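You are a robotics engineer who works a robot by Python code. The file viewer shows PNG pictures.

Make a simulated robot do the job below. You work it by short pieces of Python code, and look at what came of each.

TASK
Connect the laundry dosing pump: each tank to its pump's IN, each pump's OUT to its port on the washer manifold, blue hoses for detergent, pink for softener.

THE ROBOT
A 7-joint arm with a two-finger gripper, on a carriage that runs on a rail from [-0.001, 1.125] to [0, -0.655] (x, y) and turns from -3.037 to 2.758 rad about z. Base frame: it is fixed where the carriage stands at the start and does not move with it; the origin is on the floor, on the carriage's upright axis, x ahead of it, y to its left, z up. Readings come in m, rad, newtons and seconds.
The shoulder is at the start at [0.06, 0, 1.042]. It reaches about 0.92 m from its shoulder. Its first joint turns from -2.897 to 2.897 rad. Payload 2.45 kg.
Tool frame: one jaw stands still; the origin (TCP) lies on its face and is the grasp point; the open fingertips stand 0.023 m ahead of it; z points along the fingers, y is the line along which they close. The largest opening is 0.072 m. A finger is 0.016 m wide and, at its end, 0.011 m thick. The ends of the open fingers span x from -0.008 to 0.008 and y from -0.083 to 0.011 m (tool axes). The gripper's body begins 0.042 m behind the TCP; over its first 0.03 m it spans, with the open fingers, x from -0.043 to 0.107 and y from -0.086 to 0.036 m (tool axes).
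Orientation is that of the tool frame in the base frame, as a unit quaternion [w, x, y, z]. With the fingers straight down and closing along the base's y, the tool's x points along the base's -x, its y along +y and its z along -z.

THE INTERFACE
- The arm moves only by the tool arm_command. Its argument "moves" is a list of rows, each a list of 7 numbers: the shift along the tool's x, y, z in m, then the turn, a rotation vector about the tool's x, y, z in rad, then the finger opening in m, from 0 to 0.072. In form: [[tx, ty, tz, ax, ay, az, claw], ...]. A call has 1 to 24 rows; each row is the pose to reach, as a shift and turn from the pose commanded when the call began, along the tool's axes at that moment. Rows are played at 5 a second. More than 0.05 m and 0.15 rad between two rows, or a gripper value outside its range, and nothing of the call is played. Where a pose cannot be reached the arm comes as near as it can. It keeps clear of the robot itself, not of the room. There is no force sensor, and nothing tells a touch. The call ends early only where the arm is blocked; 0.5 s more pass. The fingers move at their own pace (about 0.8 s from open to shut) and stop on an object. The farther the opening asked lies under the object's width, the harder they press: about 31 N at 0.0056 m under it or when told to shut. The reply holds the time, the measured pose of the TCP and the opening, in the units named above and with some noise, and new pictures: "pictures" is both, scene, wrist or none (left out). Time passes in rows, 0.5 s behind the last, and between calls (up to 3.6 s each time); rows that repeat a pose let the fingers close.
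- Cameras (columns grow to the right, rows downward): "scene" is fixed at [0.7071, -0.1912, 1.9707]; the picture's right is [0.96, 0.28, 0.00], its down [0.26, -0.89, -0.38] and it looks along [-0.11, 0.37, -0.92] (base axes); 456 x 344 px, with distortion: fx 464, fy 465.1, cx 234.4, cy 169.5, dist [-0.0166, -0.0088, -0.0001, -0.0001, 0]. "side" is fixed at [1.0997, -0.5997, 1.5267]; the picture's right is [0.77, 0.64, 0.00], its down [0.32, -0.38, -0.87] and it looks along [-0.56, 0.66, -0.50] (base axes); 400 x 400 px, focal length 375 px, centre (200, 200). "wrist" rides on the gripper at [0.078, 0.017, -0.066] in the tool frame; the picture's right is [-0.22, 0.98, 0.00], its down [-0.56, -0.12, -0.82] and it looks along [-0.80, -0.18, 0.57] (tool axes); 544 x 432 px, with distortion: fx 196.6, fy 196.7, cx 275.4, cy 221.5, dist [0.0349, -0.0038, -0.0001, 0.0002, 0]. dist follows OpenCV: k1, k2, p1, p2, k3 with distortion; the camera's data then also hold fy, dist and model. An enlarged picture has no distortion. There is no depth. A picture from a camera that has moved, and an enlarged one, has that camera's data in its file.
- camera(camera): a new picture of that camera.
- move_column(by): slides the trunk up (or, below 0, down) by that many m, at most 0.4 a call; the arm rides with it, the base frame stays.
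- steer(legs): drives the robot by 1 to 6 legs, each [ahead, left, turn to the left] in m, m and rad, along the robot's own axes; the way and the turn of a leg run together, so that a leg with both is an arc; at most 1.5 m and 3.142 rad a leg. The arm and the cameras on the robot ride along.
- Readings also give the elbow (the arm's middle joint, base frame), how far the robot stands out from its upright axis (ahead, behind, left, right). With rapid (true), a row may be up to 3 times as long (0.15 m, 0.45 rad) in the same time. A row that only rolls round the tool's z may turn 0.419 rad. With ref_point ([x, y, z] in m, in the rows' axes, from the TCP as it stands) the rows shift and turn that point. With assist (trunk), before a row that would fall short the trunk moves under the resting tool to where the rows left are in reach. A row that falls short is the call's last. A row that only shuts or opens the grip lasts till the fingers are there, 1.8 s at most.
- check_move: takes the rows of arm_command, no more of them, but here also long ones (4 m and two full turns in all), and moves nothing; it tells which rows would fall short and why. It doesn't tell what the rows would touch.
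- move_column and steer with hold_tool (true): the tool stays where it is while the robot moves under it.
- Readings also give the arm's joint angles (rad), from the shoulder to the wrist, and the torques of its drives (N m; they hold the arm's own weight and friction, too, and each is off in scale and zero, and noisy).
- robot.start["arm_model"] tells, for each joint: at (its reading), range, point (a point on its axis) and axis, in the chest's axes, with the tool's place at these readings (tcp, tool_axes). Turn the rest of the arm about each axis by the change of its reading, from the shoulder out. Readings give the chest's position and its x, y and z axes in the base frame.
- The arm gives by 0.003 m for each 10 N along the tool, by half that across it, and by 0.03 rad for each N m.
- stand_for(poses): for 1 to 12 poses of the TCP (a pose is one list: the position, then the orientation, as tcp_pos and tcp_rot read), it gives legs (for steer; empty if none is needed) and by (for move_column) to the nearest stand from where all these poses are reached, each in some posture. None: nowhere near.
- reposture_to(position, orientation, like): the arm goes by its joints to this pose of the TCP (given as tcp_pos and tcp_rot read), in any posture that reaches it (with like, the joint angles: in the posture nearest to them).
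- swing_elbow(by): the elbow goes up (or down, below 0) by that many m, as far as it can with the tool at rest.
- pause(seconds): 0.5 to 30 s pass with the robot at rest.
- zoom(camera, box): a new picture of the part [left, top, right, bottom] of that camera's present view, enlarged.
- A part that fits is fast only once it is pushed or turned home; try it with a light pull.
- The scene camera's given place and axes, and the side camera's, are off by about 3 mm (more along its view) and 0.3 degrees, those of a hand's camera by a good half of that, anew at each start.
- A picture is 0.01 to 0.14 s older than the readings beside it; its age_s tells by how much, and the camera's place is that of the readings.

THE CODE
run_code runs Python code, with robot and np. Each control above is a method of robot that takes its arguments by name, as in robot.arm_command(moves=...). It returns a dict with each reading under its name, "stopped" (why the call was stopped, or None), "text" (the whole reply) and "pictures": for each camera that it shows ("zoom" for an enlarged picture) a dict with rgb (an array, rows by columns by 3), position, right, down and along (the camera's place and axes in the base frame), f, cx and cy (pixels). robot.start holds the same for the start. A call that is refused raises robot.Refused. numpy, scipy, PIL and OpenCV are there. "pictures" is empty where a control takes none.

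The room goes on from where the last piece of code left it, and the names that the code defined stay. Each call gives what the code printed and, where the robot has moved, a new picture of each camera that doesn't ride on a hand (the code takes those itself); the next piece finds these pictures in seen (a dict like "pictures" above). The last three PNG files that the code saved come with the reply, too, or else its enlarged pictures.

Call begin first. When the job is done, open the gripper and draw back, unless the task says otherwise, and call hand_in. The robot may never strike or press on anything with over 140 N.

Request:
begin()

```text
The code runs in /workdir/runs/start0.
clock: 0.0
tcp_pos: [0.3385, -0.2141, 1.2974]
tcp_rot: [0.0, 0.0, 1.0, 0.0]
width: 0.0721
joint angles: [0.459, -0.026, -0.192, 1.623, -0.604, 1.876, -1.25]
joint torques: [1.58, -9.28, 0.5, -7.72, -0.04, -0.23, 0.0]
elbow: [0.0829, -0.0173, 1.4487]
trunk travel left (down, up): [-0.525, 0.065]
robot x, y, heading: [-0.0007, 0.0016, -0.0]
stands out: [0.399, 0.228, 1.335, 0.865]
chest position: [0.0006, -0.001, 1.042]
chest axes: [[1.0, 0.0, 0.0], [0.0, 1.0, 0.0], [0.0, 0.0, 1.0]]
at 0 s; pictures: scene, side
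```

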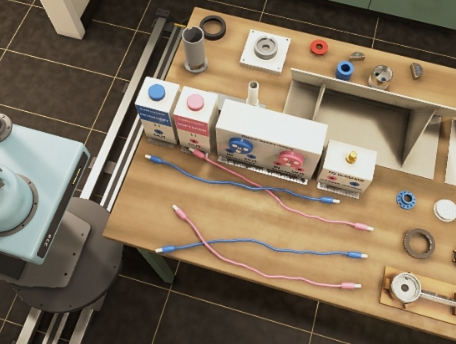

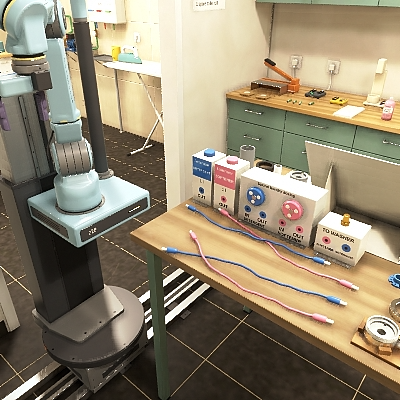

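```python
import json
print({k:(v if k!='pictures' else None) for k,v in robot.start.items()})
from PIL import Image
def save(p,name):
    Image.fromarray(p['rgb']).save(name)
r=robot.zoom(camera='side',box=[170,130,300,260]); save(r['pictures']['zoom'],'a.png')
print({k:v for k,v in r['pictures']['zoom'].items() if k!='rgb'}, r['pictures']['zoom']['rgb'].shape)
r=robot.zoom(camera='side',box=[260,170,390,300]); save(r['pictures']['zoom'],'b.png')
r=robot.zoom(camera='scene',box=[120,60,400,310]); save(r['pictures']['zoom'],'c.png')
```

```text
{'stopped': None, 'text': 'clock: 0.0\ntcp_pos: [0.3385, -0.2141, 1.2974]\ntcp_rot: [0.0, 0.0, 1.0, 0.0]\nwidth: 0.0721\njoint angles: [0.459, -0.026, -0.192, 1.623, -0.604, 1.876, -1.25]\njoint torques: [1.58, -9.28, 0.5, -7.72, -0.04, -0.23, 0.0]\nelbow: [0.0829, -0.0173, 1.4487]\ntrunk travel left (down, up): [-0.525, 0.065]\nrobot x, y, heading: [-0.0007, 0.0016, -0.0]\nstands out: [0.399, 0.228, 1.335, 0.865]\nchest position: [0.0006, -0.001, 1.042]\nchest axes: [[1.0, 0.0, 0.0], [0.0, 1.0, 0.0], [0.0, 0.0, 1.0]]', 'clock': 0.0, 'tcp_pos': [0.3385, -0.2141, 1.2974], 'tcp_rot': [0.0, 0.0, 1.0, 0.0], 'width': 0.0721, 'joint angles': [0.459, -0.026, -0.192, 1.623, -0.604, 1.876, -1.25], 'joint torques': [1.58, -9.28, 0.5, -7.72, -0.04, -0.23, 0.0], 'elbow': [0.0829, -0.0173, 1.4487], 'trunk travel left (down, up)': [-0.525, 0.065], 'robot x, y, heading': [-0.0007, 0.0016, -0.0], 'stands out': [0.399, 0.228, 1.335, 0.865], 'chest position': [0.0006, -0.001, 1.042], 'chest axes': [[1.0, 0.0, 0.0], [0.0, 1.0, 0.0], [0.0, 0.0, 1.0]], 'pictures': None, 'arm_model': {'at': [0.45885, -0.02688, -0.19251, 1.62246, -0.60336, 1.87536, -1.24948], 'range': [[-2.86234, 2.86234], [-1.46608, 2.05949], [-2.56563, 2.56563], [0.03491, 2.56563], [-2.86234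, 2.86234], [-2.86234, 2.86234], [-3.00197, 3.00197]], 'point': [[0.06, 0.0, -0.1684], [0.06, 0.0, 0.0], [0.0571, 0.0015, 0.1217], [0.0807, -0.0184, 0.4067], [0.1638, -0.082, 0.4424], [0.339, -0.2155, 0.4368], [0.339, -0.2155, 0.3668]], 'axis': [[0.0, 0.0, -1.0], [0.4429, 0.8966, 0.0], [-0.0241, 0.0119, 0.9996], [0.6063, 0.7952, 0.0051], [0.7951, -0.606, -0.0252], [0.8216, 0.2734, -0.5002], [0.0, -0.0001, -1.0]], 'slides': [False, False, False, False, False, False, False], 'tcp': [0.339, -0.2155, 0.2552], 'tool_axes': [[-1.0, 0.0, 0.0], [0.0, 1.0, -0.0001], [0.0, -0.0001, -1.0]]}}
{'position': array([ 1.0997, -0.5997,  1.5267]), 'right': array([0.7659, 0.643 , 0.    ]), 'down': array([ 0.3219, -0.3835, -0.8656]), 'along': array([-0.5566,  0.663 , -0.5007]), 'f': 1155.0, 'cx': 92.3, 'cy': 215.4, 'age_s': 0.097} (400, 400, 3)
at 0 s; pictures: a.png, b.png, c.png
```

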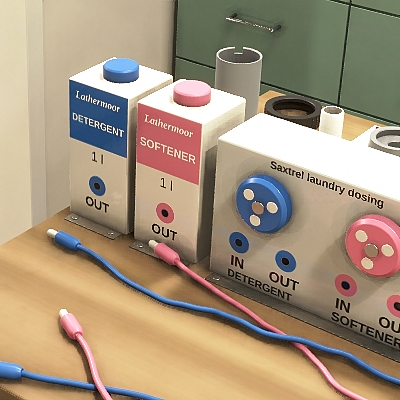

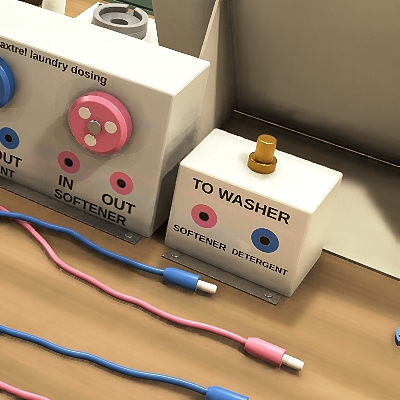

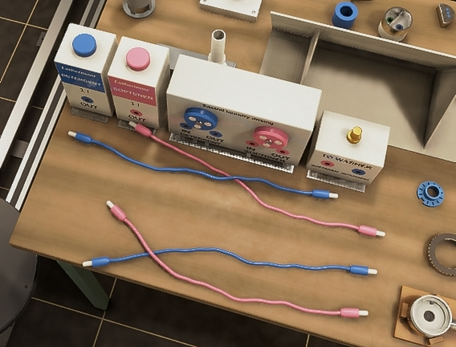

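```python
import cv2
Z={}
def zoom(cam,box,name,scale=2):
    r=robot.zoom(camera=cam,box=box); p=r['pictures']['zoom']; Z[name]=p
    im=Image.fromarray(p['rgb']); im=im.resize((im.width*scale,im.height*scale),Image.LANCZOS); im.save(name+'.png'); p['scale']=scale
    return p
zoom('scene',[130,90,250,190],'s1')
zoom('scene',[220,120,380,240],'s2')
zoom('scene',[140,190,380,310],'s3')
for k,p in Z.items(): print(k,p['rgb'].shape,p['f'],p['cx'],p['cy'])
```

```text
s1 (347, 456, 3) 1611.0 382.1 275.6
s2 (347, 456, 3) 1320.0 40.8 143.3
s3 (347, 456, 3) 878.8 179.1 20.7
at 0 s; pictures: s1.png, s2.png, s3.png
```

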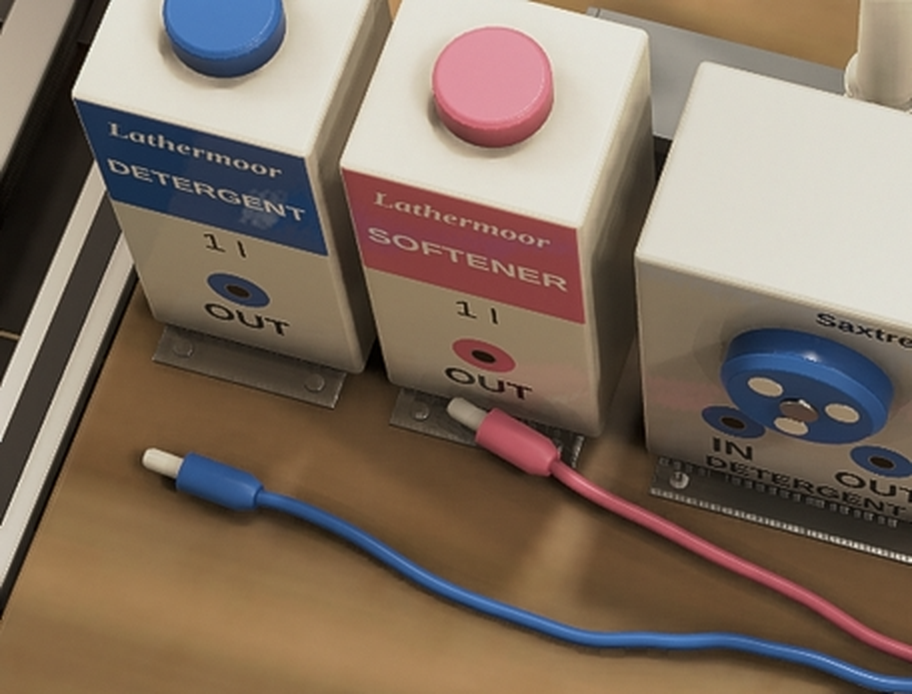

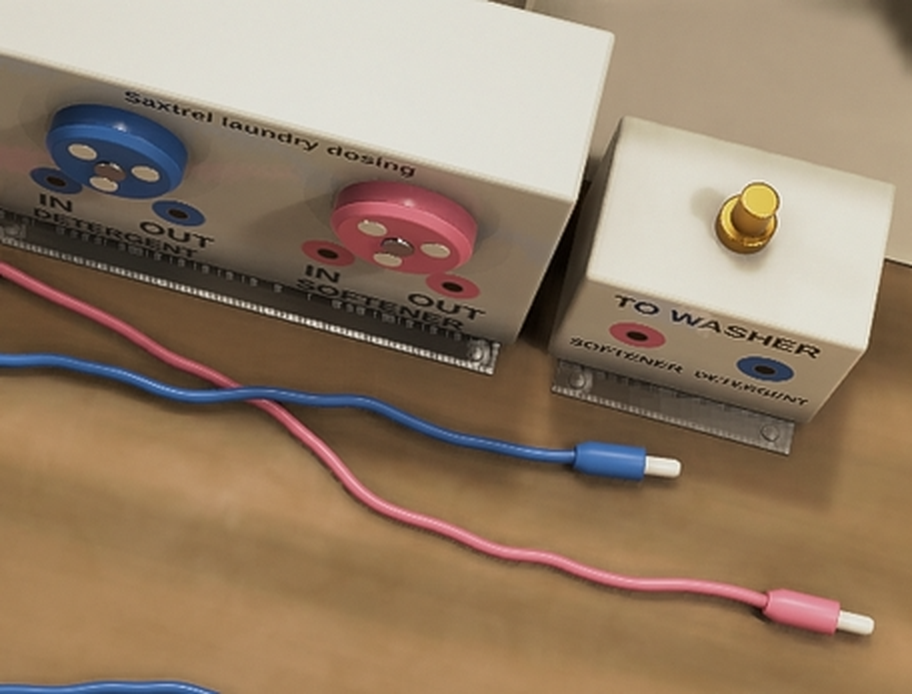

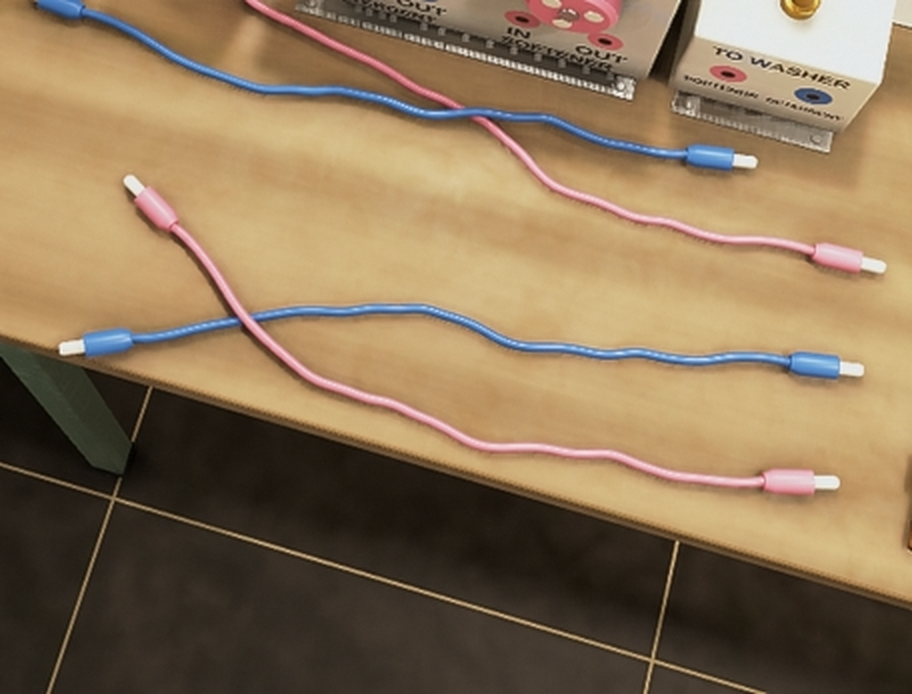

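```python
zoom('side',[180,160,280,260],'d1')
zoom('side',[265,195,365,295],'d2')
zoom('side',[150,195,360,345],'d3')
for k,p in Z.items(): print(k,p['rgb'].shape,p['f'],p['cx'],p['cy'])
```

```text
s1 (347, 456, 3) 1611.0 382.1 275.6
s2 (347, 456, 3) 1320.0 40.8 143.3
s3 (347, 456, 3) 878.8 179.1 20.7
d1 (400, 400, 3) 1501.5 80.0 160.0
d2 (400, 400, 3) 1501.5 -260.0 20.0
d3 (400, 400, 3) 715.0 95.2 66.7
at 0 s; pictures: d1.png, d2.png, d3.png
```

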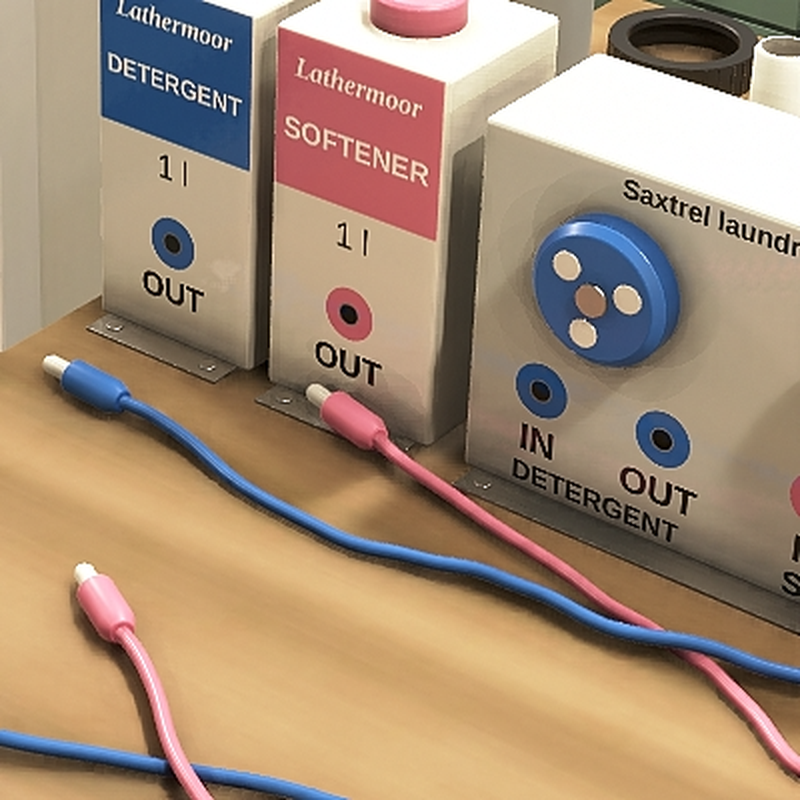

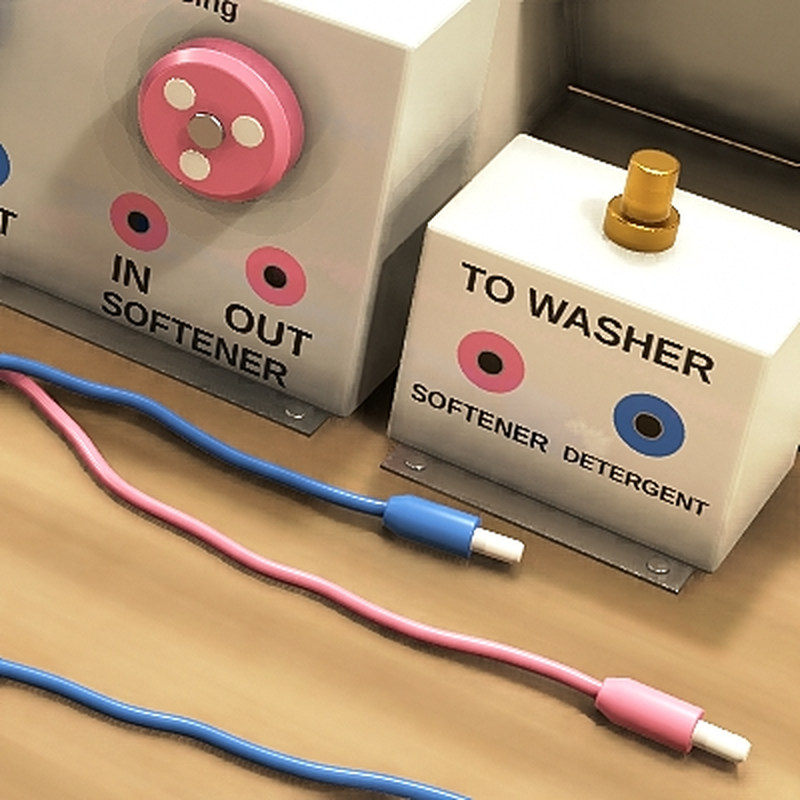

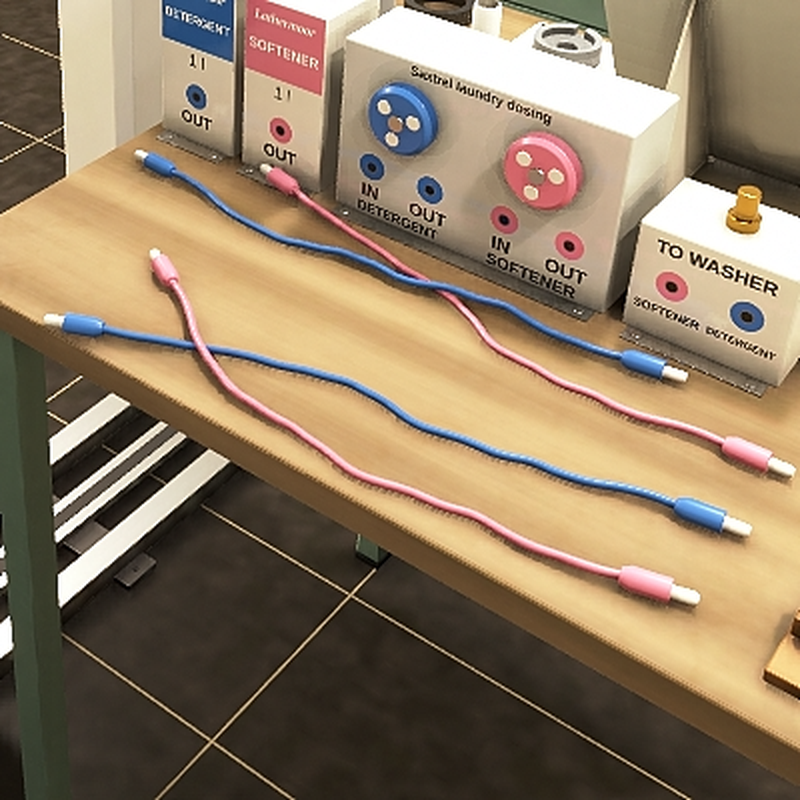

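```python
np.set_printoptions(precision=4,suppress=True,linewidth=150)
def ray(p,u,v):
    s=p.get('scale',1)
    u=(u+0.5)/s-0.5; v=(v+0.5)/s-0.5
    x=(u-p['cx'])/p['f']; y=(v-p['cy'])/p.get('fy',p['f'])
    if 'dist' in p and p['dist'] is not None:
        K=np.array([[p['f'],0,p['cx']],[0,p.get('fy',p['f']),p['cy']],[0,0,1]])
        x,y=cv2.undistortPoints(np.array([[[u,v]]],float),K,np.array(p['dist'],float))[0,0]
    d=np.array(p['along'])+x*np.array(p['right'])+y*np.array(p['down'])
    return np.array(p['position']),d/np.linalg.norm(d)
def tri(*obs):
    A=np.zeros((3,3));b=np.zeros(3);rs=[]
    for n,u,v in obs:
        o,d=ray(Z[n] if isinstance(n,str) else n,u,v);M=np.eye(3)-np.outer(d,d);A+=M;b+=M@o;rs.append((o,M))
    X=np.linalg.solve(A,b)
    return X,[round(float(np.linalg.norm(M@(X-o))),4) for o,M in rs]
def onz(n,u,v,z):
    o,d=ray(Z[n] if isinstance(n,str) else n,u,v);return o+d*(z-o[2])/d[2]
def ony(n,u,v,y):
    o,d=ray(Z[n] if isinstance(n,str) else n,u,v);return o+d*(y-o[1])/d[1]
P={}
for k,o in dict(TD=[('s1',238,290),('d1',172,243)],TS=[('s1',483,356),('d1',348,314)],DI=[('s1',732,422),('d1',540,390)],DO=[('s1',883,462),('d1',662,439)],
  SI=[('s2',328,254),('d2',138,221)],SO=[('s2',452,286),('d2',275,276)],MS=[('s2',636,335),('d2',490,361)],MD=[('s2',765,369),('d2',648,425)],
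  b1L_tip=[('s1',143,458),('d1',44,362)],b1L_back=[('s1',262,497),('d1',128,401)],
  p1L_tip=[('s1',449,404),('d1',308,390)],p1L_back=[('s1',556,466),('d1',382,442)],
  b1R_tip=[('s2',681,467),('d2',521,551)],b1R_back=[('s2',574,457),('d2',386,508)],
  p1R_tip=[('s2',874,626),('d2',747,751)],p1R_back=[('s2',766,601),('d2',600,692)],
  p2L_tip=[('s3',128,178),('d3',153,250)],p2L_back=[('s3',174,225),('d3',173,281)],
  b2L_tip=[('s3',59,349),('d3',44,318)],b2L_back=[('s3',133,339),('d3',104,328)],
  b2R_tip=[('s3',864,370),('d3',750,530)],b2R_back=[('s3',790,362),('d3',676,505)],
  p2R_tip=[('s3',840,483),('d3',698,599)],p2R_back=[('s3',763,481),('d3',620,574)],
  plateL=[('s1',152,360),('d1',87,329)],plateR=[('s2',789,453),('d2',679,593)],
  pumpTL=[('s1',637,257),('d1',489,122)],pumpTR=[('s2',574,201),('d2',410,48)],manTL=[('s2',586,277),('d2',429,228)],manTR=[('s2',866,349),('d2',767,357)],
  bhub=[('s1',799,411),('d1',590,301)],phub=[('s2',396,249),('d2',205,130)]).items():
    P[k],e=tri(*o); print(k,P[k],e)
```

```text
TD [0.3668 0.2815 0.9027] [0.0003, 0.0003]
TS [0.4628 0.2807 0.903 ] [0.0002, 0.0002]
DI [0.5586 0.2802 0.9037] [0.0001, 0.0001]
DO [0.6156 0.2798 0.904 ] [0.0003, 0.0003]
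SI [0.6838 0.2791 0.9046] [0.0001, 0.0001]
SO [0.7397 0.2796 0.9041] [0.0, 0.0]
MS [0.8218 0.2792 0.9047] [0.0003, 0.0003]
MD [0.8783 0.279  0.9046] [0.0001, 0.0001]
b1L_tip [0.3428 0.2236 0.8598] [0.0001, 0.0001]
b1L_back [0.3921 0.221  0.8606] [0.0005, 0.0005]
p1L_tip [0.4471 0.2758 0.8621] [0.0005, 0.0005]
p1L_back [0.4943 0.2634 0.8611] [0.0003, 0.0003]
b1R_tip [0.8575 0.2412 0.8629] [0.0002, 0.0002]
b1R_back [0.8116 0.2331 0.8627] [0.0003, 0.0003]
p1R_tip [0.9516 0.1932 0.8635] [0.0001, 0.0001]
p1R_back [0.9052 0.1919 0.8616] [0.0001, 0.0001]
p2L_tip [0.4601 0.1145 0.8635] [0.0001, 0.0001]
p2L_back [0.4997 0.0927 0.8631] [0.0003, 0.0003]
b2L_tip [ 0.4549 -0.0053  0.8621] [0.0001, 0.0001]
b2L_back [0.4985 0.0141 0.8628] [0.0005, 0.0005]
b2R_tip [0.9493 0.1229 0.8645] [0.0002, 0.0002]
b2R_back [0.904  0.1157 0.8624] [0.0005, 0.0005]
p2R_tip [0.947  0.0493 0.8642] [0.0, 0.0]
p2R_back [0.902 0.038 0.863] [0.0009, 0.0009]
plateL [0.3294 0.2665 0.8521] [0.0002, 0.0002]
plateR [0.9042 0.2646 0.8546] [0.0004, 0.0004]
pumpTL [0.5257 0.2821 1.0114] [0.0003, 0.0003]
pumpTR [0.7744 0.2805 1.0129] [0.0005, 0.0005]
manTL [0.7917 0.2804 0.9469] [0.0001, 0.0001]
manTR [0.9096 0.2803 0.947 ] [0.0006, 0.0006]
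bhub [0.5875 0.2648 0.9619] [0.0004, 0.0004]
phub [0.7119 0.2634 0.9633] [0.0002, 0.0002]
at 0 s; pictures: none, as the robot has not moved
```

```python
from scipy.spatial.transform import Rotation as Rot, Slerp
def q2R(q): return Rot.from_quat([q[1],q[2],q[3],q[0]]).as_matrix()
def R2q(R):
    q=Rot.from_matrix(R).as_quat(); return [float(q[3]),float(q[0]),float(q[1]),float(q[2])]
AM=robot.start['arm_model']
def fk(q,full=False):
    R=np.eye(3);t=np.zeros(3);pts=[]
    for i in range(7):
        a=np.array(AM['axis'][i]);a/=np.linalg.norm(a);p=np.array(AM['point'][i])
        pts.append(R@p+t)
        Ri=Rot.from_rotvec(a*(q[i]-AM['at'][i])).as_matrix()
        t=t+R@(p-Ri@p);R=R@Ri
    out=(R@np.array(AM['tcp'])+t, R@np.array(AM['tool_axes']).T)
    return out+(pts,) if full else out
for e in [0.035,0.1,0.2,0.3,0.5,0.8]:
    q=list(AM['at']);q[3]=e
    p,R,pts=fk(q,True);print(e,np.linalg.norm(pts[5]-pts[1]))
r=robot.camera(camera='wrist');p=r['pictures']['wrist'];print({k:v for k,v in p.items() if k!='rgb'});print(r['text'])
Image.fromarray(p['rgb']).resize((1088,864),Image.LANCZOS).save('w.png')
```

```text
0.035 0.7311124567548265
0.1 0.7328112192584396
0.2 0.7339316993382385
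0.3 0.7332402789226263
0.5 0.726433598925737
0.8 0.7028314243299069
{'position': array([ 0.2633, -0.1968,  1.3619]), 'right': array([ 0.2149,  0.9766, -0.0008]), 'down': array([ 0.5608, -0.1227,  0.8188]), 'along': array([ 0.7996, -0.1764, -0.5741]), 'f': 196.6, 'cx': 275.4, 'cy': 221.5, 'fy': 196.7, 'dist': array([ 0.0349, -0.0038, -0.0001,  0.0002,  0.    ]), 'model': 'radial', 'age_s': 0.094}
taken
at 0 s; pictures: w.png
```

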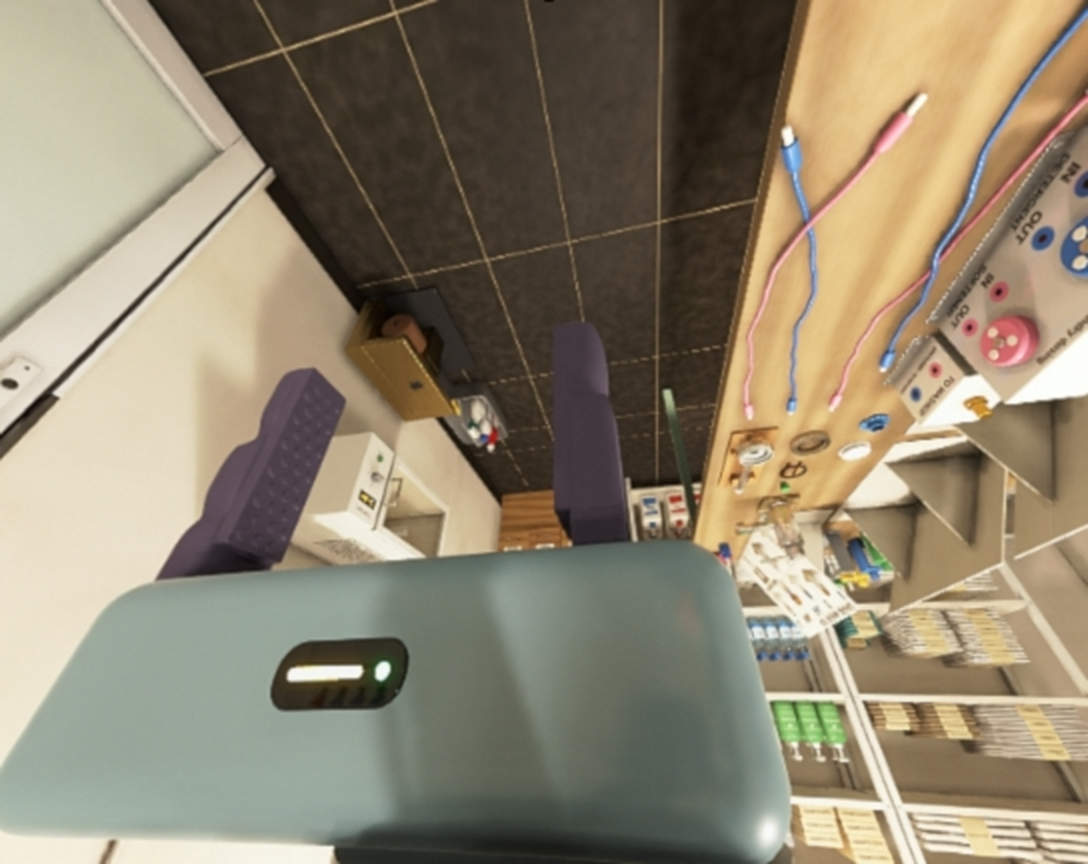

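```python
S={'p':np.array(robot.start['tcp_pos']),'R':q2R(robot.start['tcp_rot']),'w':0.072,'r':robot.start}
def meas(r=None):
    r=r or S['r']; return np.array(r['tcp_pos']),q2R(r['tcp_rot'])
def sync():
    S['p'],S['R']=meas()
def mkrows(wps,step=0.03,astep=0.12,p0=None,R0=None,w=None):
    p0=S['p'] if p0 is None else p0;R0=S['R'] if R0 is None else R0
    poses=[];p,R=p0,R0
    for (p1,R1) in wps:
        p1=np.array(p1,float);rv=Rot.from_matrix(R.T@R1).as_rotvec()
        n=max(1,int(np.ceil(np.linalg.norm(p1-p)/step-1e-9)),int(np.ceil(np.linalg.norm(rv)/astep-1e-9)))
        for i in range(1,n+1):
            poses.append((p+(p1-p)*i/n,R@Rot.from_rotvec(rv*i/n).as_matrix()))
        p,R=p1,R1
    return poses
def rel(poses,w):
    return [[float(x) for x in list(S['R'].T@(p-S['p']))+list(Rot.from_matrix(S['R'].T@R).as_rotvec())+[w]] for p,R in poses]
def report(r):
    p,R=meas(r)
    print('t',r['clock'],'tcp',p,'err mm',(p-S['p'])*1000,'rot',Rot.from_matrix(R@S['R'].T).as_rotvec().round(3),'w',r['width'],'q',r['joint angles'],'stop',r['stopped'])
def go(wps,w=None,step=0.03,astep=0.12,quiet=False,hold=0,**kw):
    if w is not None:S['w']=w
    poses=mkrows(wps,step,astep); poses+= [poses[-1]]*hold
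    while poses:
        ch,poses=poses[:24],poses[24:]
        r=robot.arm_command(moves=rel(ch,S['w']),**kw);S['r']=r
        S['p'],S['R']=ch[-1]
        p,R=meas(r)
        if r['stopped'] or np.linalg.norm(p-S['p'])>0.012:
            print('!!',r['text']);report(r);sync();return False
    if not quiet:report(r)
    return True
def grip(w,n=1):
    S['w']=w
    r=robot.arm_command(moves=[[0,0,0,0,0,0,w]]*n);S['r']=r;print('width',r['width'],r['stopped']);return r['width']
def check(wps):
    r=robot.check_move(moves=rel([(np.array(p),R) for p,R in wps],S['w']));print(r['text']);return r
def Rz(a):return Rot.from_rotvec([0,0,a]).as_matrix()
def Ry(a):return Rot.from_rotvec([0,a,0]).as_matrix()
def Rx(a):return Rot.from_rotvec([a,0,0]).as_matrix()
D=np.radians
Rdown=np.diag([-1.,1,-1])
def cam(name,scale=2):
    r=robot.camera(camera='wrist');p=r['pictures']['wrist'];p['scale']=scale;Z[name]=p
    Image.fromarray(p['rgb']).resize((544*scale,432*scale),Image.LANCZOS).save(name+'.png');p['tcp']=meas();return p
def proj(p,X):
    d=np.array(X)-p['position'];z=d@p['along'];x=d@p['right']/z;y=d@p['down']/z
    if p.get('dist') is not None:
        k=p['dist'];r2=x*x+y*y;f=1+k[0]*r2+k[1]*r2*r2;x,y=x*f,y*f
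    s=p.get('scale',1)
    return np.array([(p['cx']+p['f']*x+0.5)*s-0.5,(p['cy']+p.get('fy',p['f'])*y+0.5)*s-0.5])
tgt=([0.6,0.0,1.12],Rz(D(90))@Rdown)
check([tgt])
go([([0.55,-0.1,1.25],Rz(D(45))@Rdown),tgt],step=0.04)
```

```text
every row is in reach
t 3.3 tcp [ 0.6005 -0.0024  1.1203] err mm [ 0.5 -2.4  0.3] rot [-0.003  0.003  0.   ] w 0.0721 q [0.152, 0.499, 0.23, 1.447, -0.531, 1.435, -1.888] stop None
at 3 s; pictures: scene, side
```

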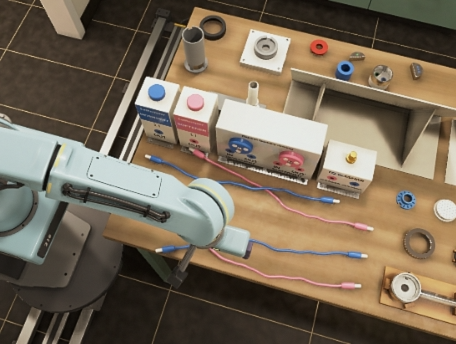

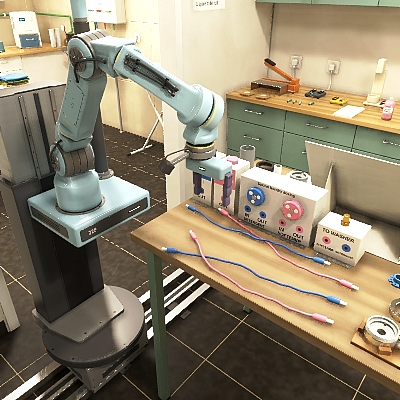

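```python
zoom('side',[150,100,270,220],'g1')
zoom('scene',[150,170,280,300],'g2')
cam('w1');
```

```text
at 3 s; pictures: g1.png, g2.png, w1.png
```

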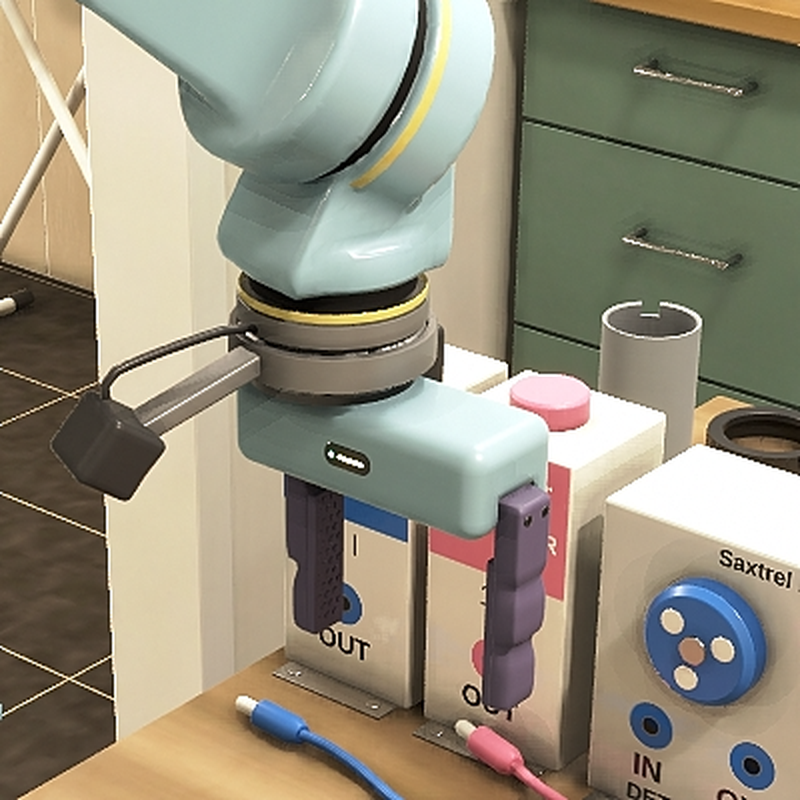

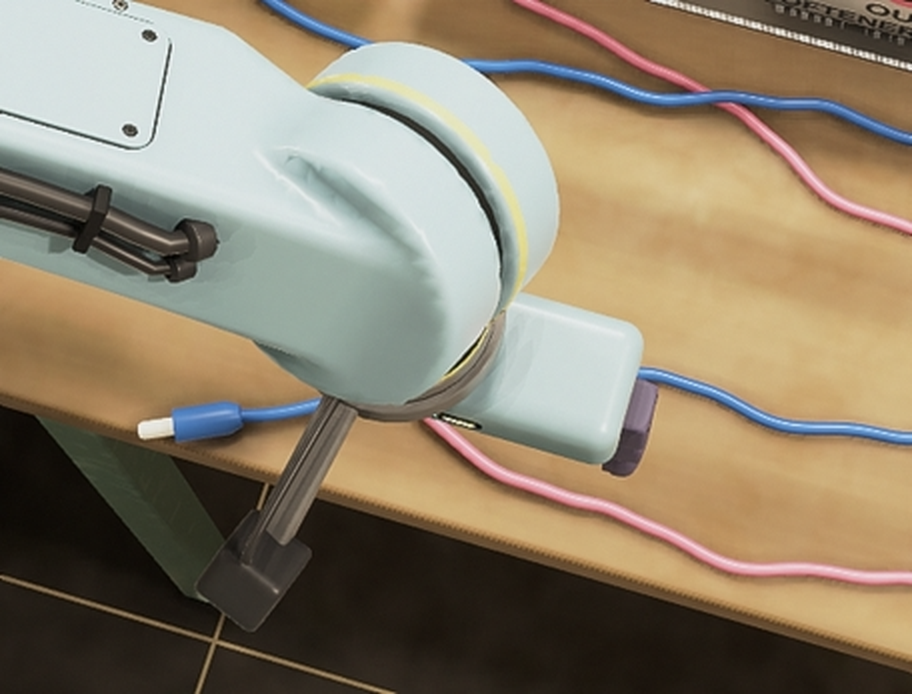

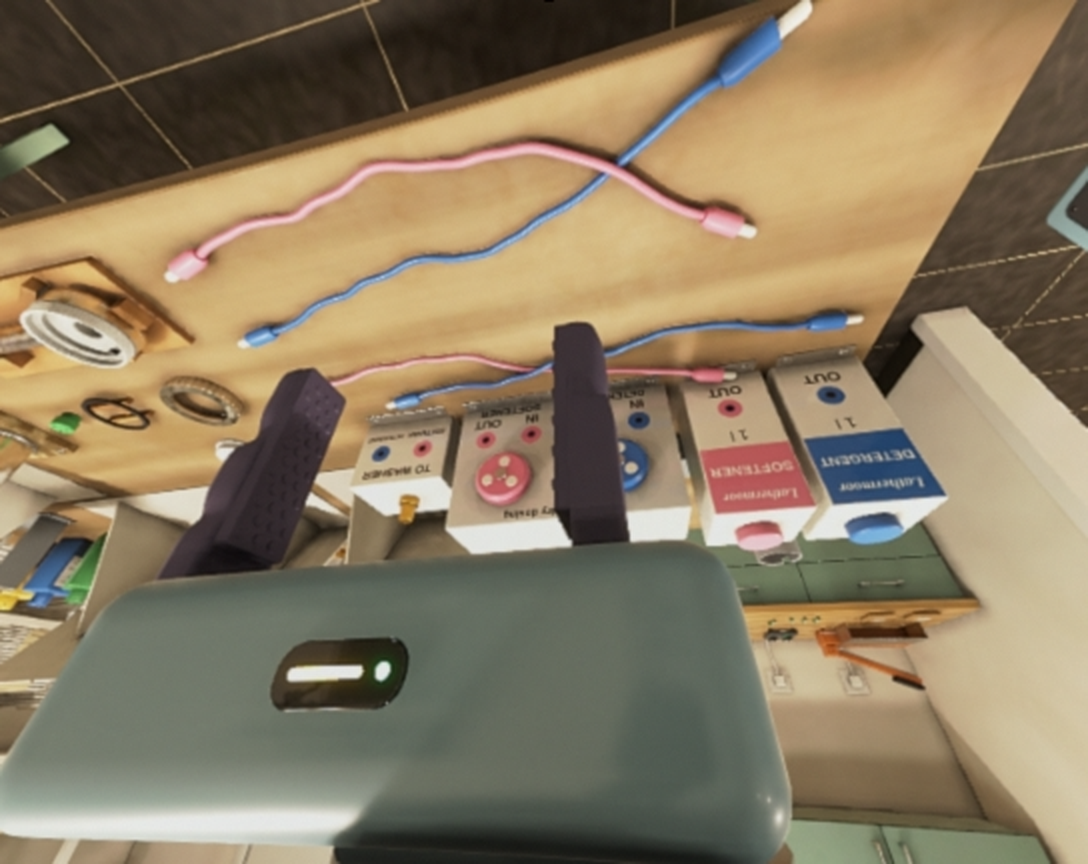

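```python
pc=np.array([1.0997,-0.5997,1.5267]);pt=np.array([0.6,-0.05,1.15])
yv=(pt+[0,0,0.06]-pc);yv/=np.linalg.norm(yv)
zv=np.array([0,0,-1.]);zv-=yv*(zv@yv);zv/=np.linalg.norm(zv)
Rp=np.c_[np.cross(yv,zv),yv,zv]
check([(pt,Rp)]);go([(pt,Rp)],w=0.02)
p=zoom('side',[135,85,265,215],'g3')
from PIL import ImageDraw
im=Image.open('g3.png');d=ImageDraw.Draw(im);tp,tR=meas()
for x in np.arange(-0.06,0.121,0.02):
    for z in np.arange(-0.2,0.041,0.02):
        u,v=proj(p,tp+tR@[x,0,z]);d.ellipse([u-2,v-2,u+2,v+2],fill='red' if abs(x)>1e-6 and abs(z)>1e-6 else 'lime')
im.save('g3.png')
```

```text
every row is in reach
t 5.3 tcp [ 0.6007 -0.0519  1.1513] err mm [ 0.7 -1.9  1.3] rot [ 0.002 -0.002 -0.002] w 0.0204 q [-0.033, 0.358, -0.044, 1.614, -0.641, 1.073, -0.852] stop None
at 5 s; pictures: scene, side, g3.png
```

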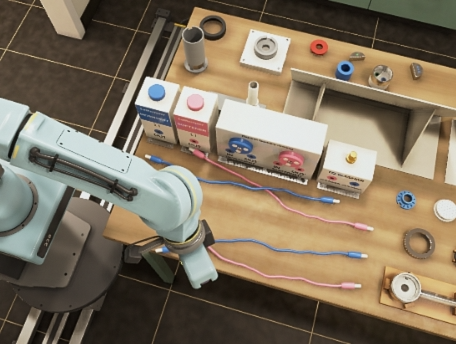

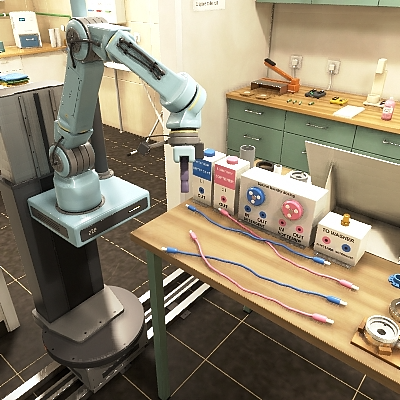

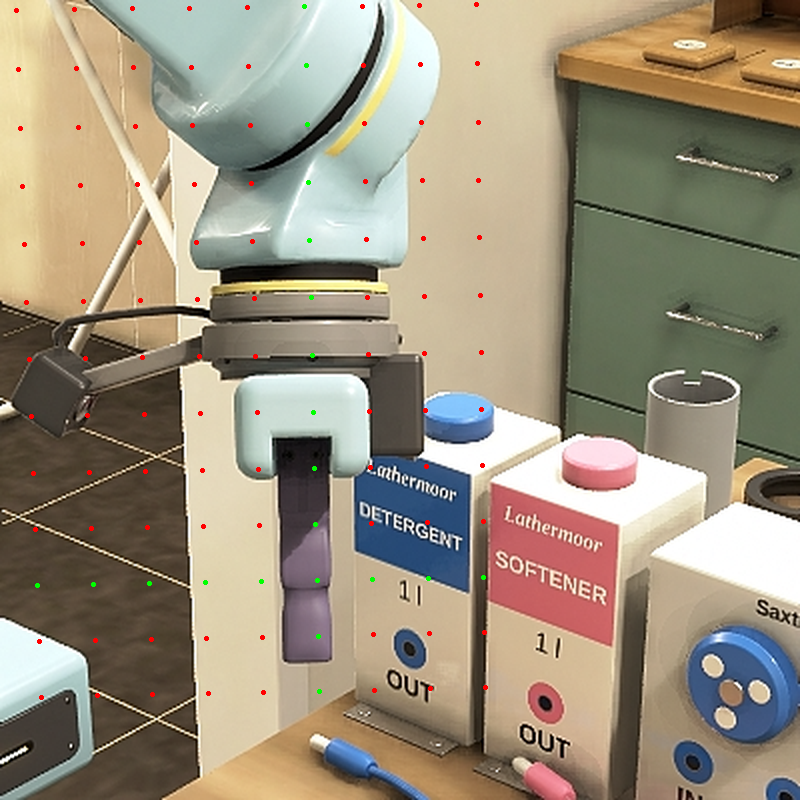

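```python
def Rtool(head,tilt=37,roll=0):
    # plug axis heading (deg), tilt back, roll about plug axis (+: wrist to the plug's left)
    return Rz(D(head))@Rx(D(-roll))@Ry(D(-tilt))@Rdown
print(Rtool(90,37,0),Rtool(90,37,40))
go([([0.6,-0.02,1.15],Rtool(90,20))],w=0.072)
r=robot.steer(legs=[[0,0.1,0]]);print(r['text']);S['r']=r;sync()
```

```text
[[-0.     -1.      0.    ]
 [-0.7986  0.      0.6018]
 [-0.6018  0.     -0.7986]] [[ 0.3868 -0.766   0.5134]
 [-0.7986  0.      0.6018]
 [-0.461  -0.6428 -0.6118]]
t 7.6 tcp [ 0.5998 -0.0231  1.1504] err mm [-0.2 -3.1  0.4] rot [ 0.001 -0.006  0.   ] w 0.0718 q [0.38, 0.511, 0.356, 1.386, -0.265, 1.541, -2.142] stop None
clock: 9.0
tcp_pos: [0.6, 0.08, 1.1503]
tcp_rot: [0.126, -0.695, 0.697, 0.122]
width: 0.0718
joint angles: [0.38, 0.51, 0.356, 1.386, -0.265, 1.541, -2.138]
joint torques: [1.61, -19.84, 2.48, -7.58, 0.44, -0.14, -0.02]
elbow: [0.2763, 0.0279, 1.3795]
trunk travel left (down, up): [-0.525, 0.065]
robot x, y, heading: [-0.0023, 0.1029, 0.002]
stands out: [0.686, 0.228, 1.234, 0.966]
chest position: [0.0006, 0.1015, 1.0423]
chest axes: [[1.0, 0.0, 0.0], [0.0, 1.0, -0.0001], [0.0, 0.0001, 1.0]]
at 9 s; pictures: scene, side
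```

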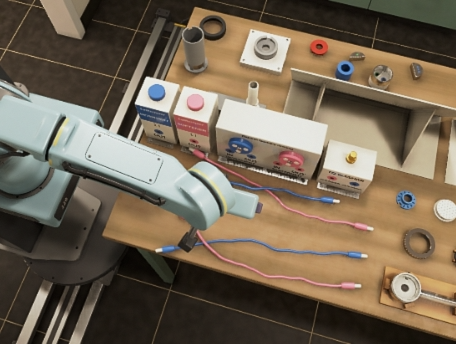

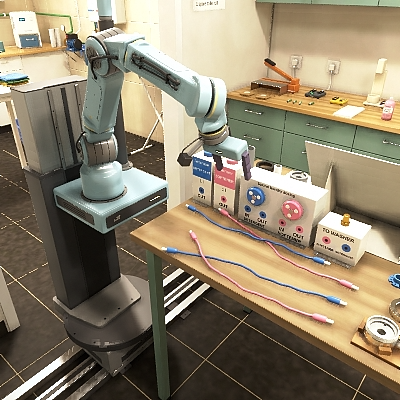

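```python
go([([0.5,0.17,0.99],Rtool(90,30))])
p=cam('w2')
def wzoom(X,name,half=45,scale=2,base=None):
    if base is None: base=robot.camera(camera='wrist')['pictures']['wrist']
    b=dict(base);b['scale']=1
    u,v=proj(b,X);hv=half*432/544
    u=np.clip(u,half,544-half);v=np.clip(v,hv,432-hv)
    return zoom('wrist',[int(u-half),int(v-hv),int(u+half),int(v+hv)],name,scale)
z=wzoom(P['TS'],'z1');print({k:v for k,v in z.items() if k!='rgb'},z['rgb'].shape)
z=wzoom((P['p1L_tip']+P['p1L_back'])/2,'z2')
print([(k,proj(p,P[k]).round()) for k in ['TD','TS','DI','DO','SI','SO','MS','MD']])
```

```text
t 10.8 tcp [0.4987 0.1698 0.9886] err mm [-1.3 -0.2 -1.4] rot [ 0.003 -0.001  0.003] w 0.0718 q [0.435, 0.52, 0.497, 2.04, 0.253, 0.796, -2.14] stop None
{'position': array([0.483 , 0.0709, 1.0066]), 'right': array([-0.9763,  0.1878,  0.1083]), 'down': array([0.1242, 0.0751, 0.9894]), 'along': array([ 0.1776,  0.9793, -0.0966]), 'f': 1199.4, 'cx': 2.3, 'cy': 723.9, 'age_s': 0.108, 'scale': 2} (435, 544, 3)
[('TD', array([843., 234.])), ('TS', array([641., 276.])), ('DI', array([472., 311.])), ('DO', array([382., 328.])), ('SI', array([282., 347.])), ('SO', array([206., 360.])), ('MS', array([101., 379.])), ('MD', array([ 33., 391.]))]
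at 11 s; pictures: scene, side, w2.png, z1.png, z2.png
```

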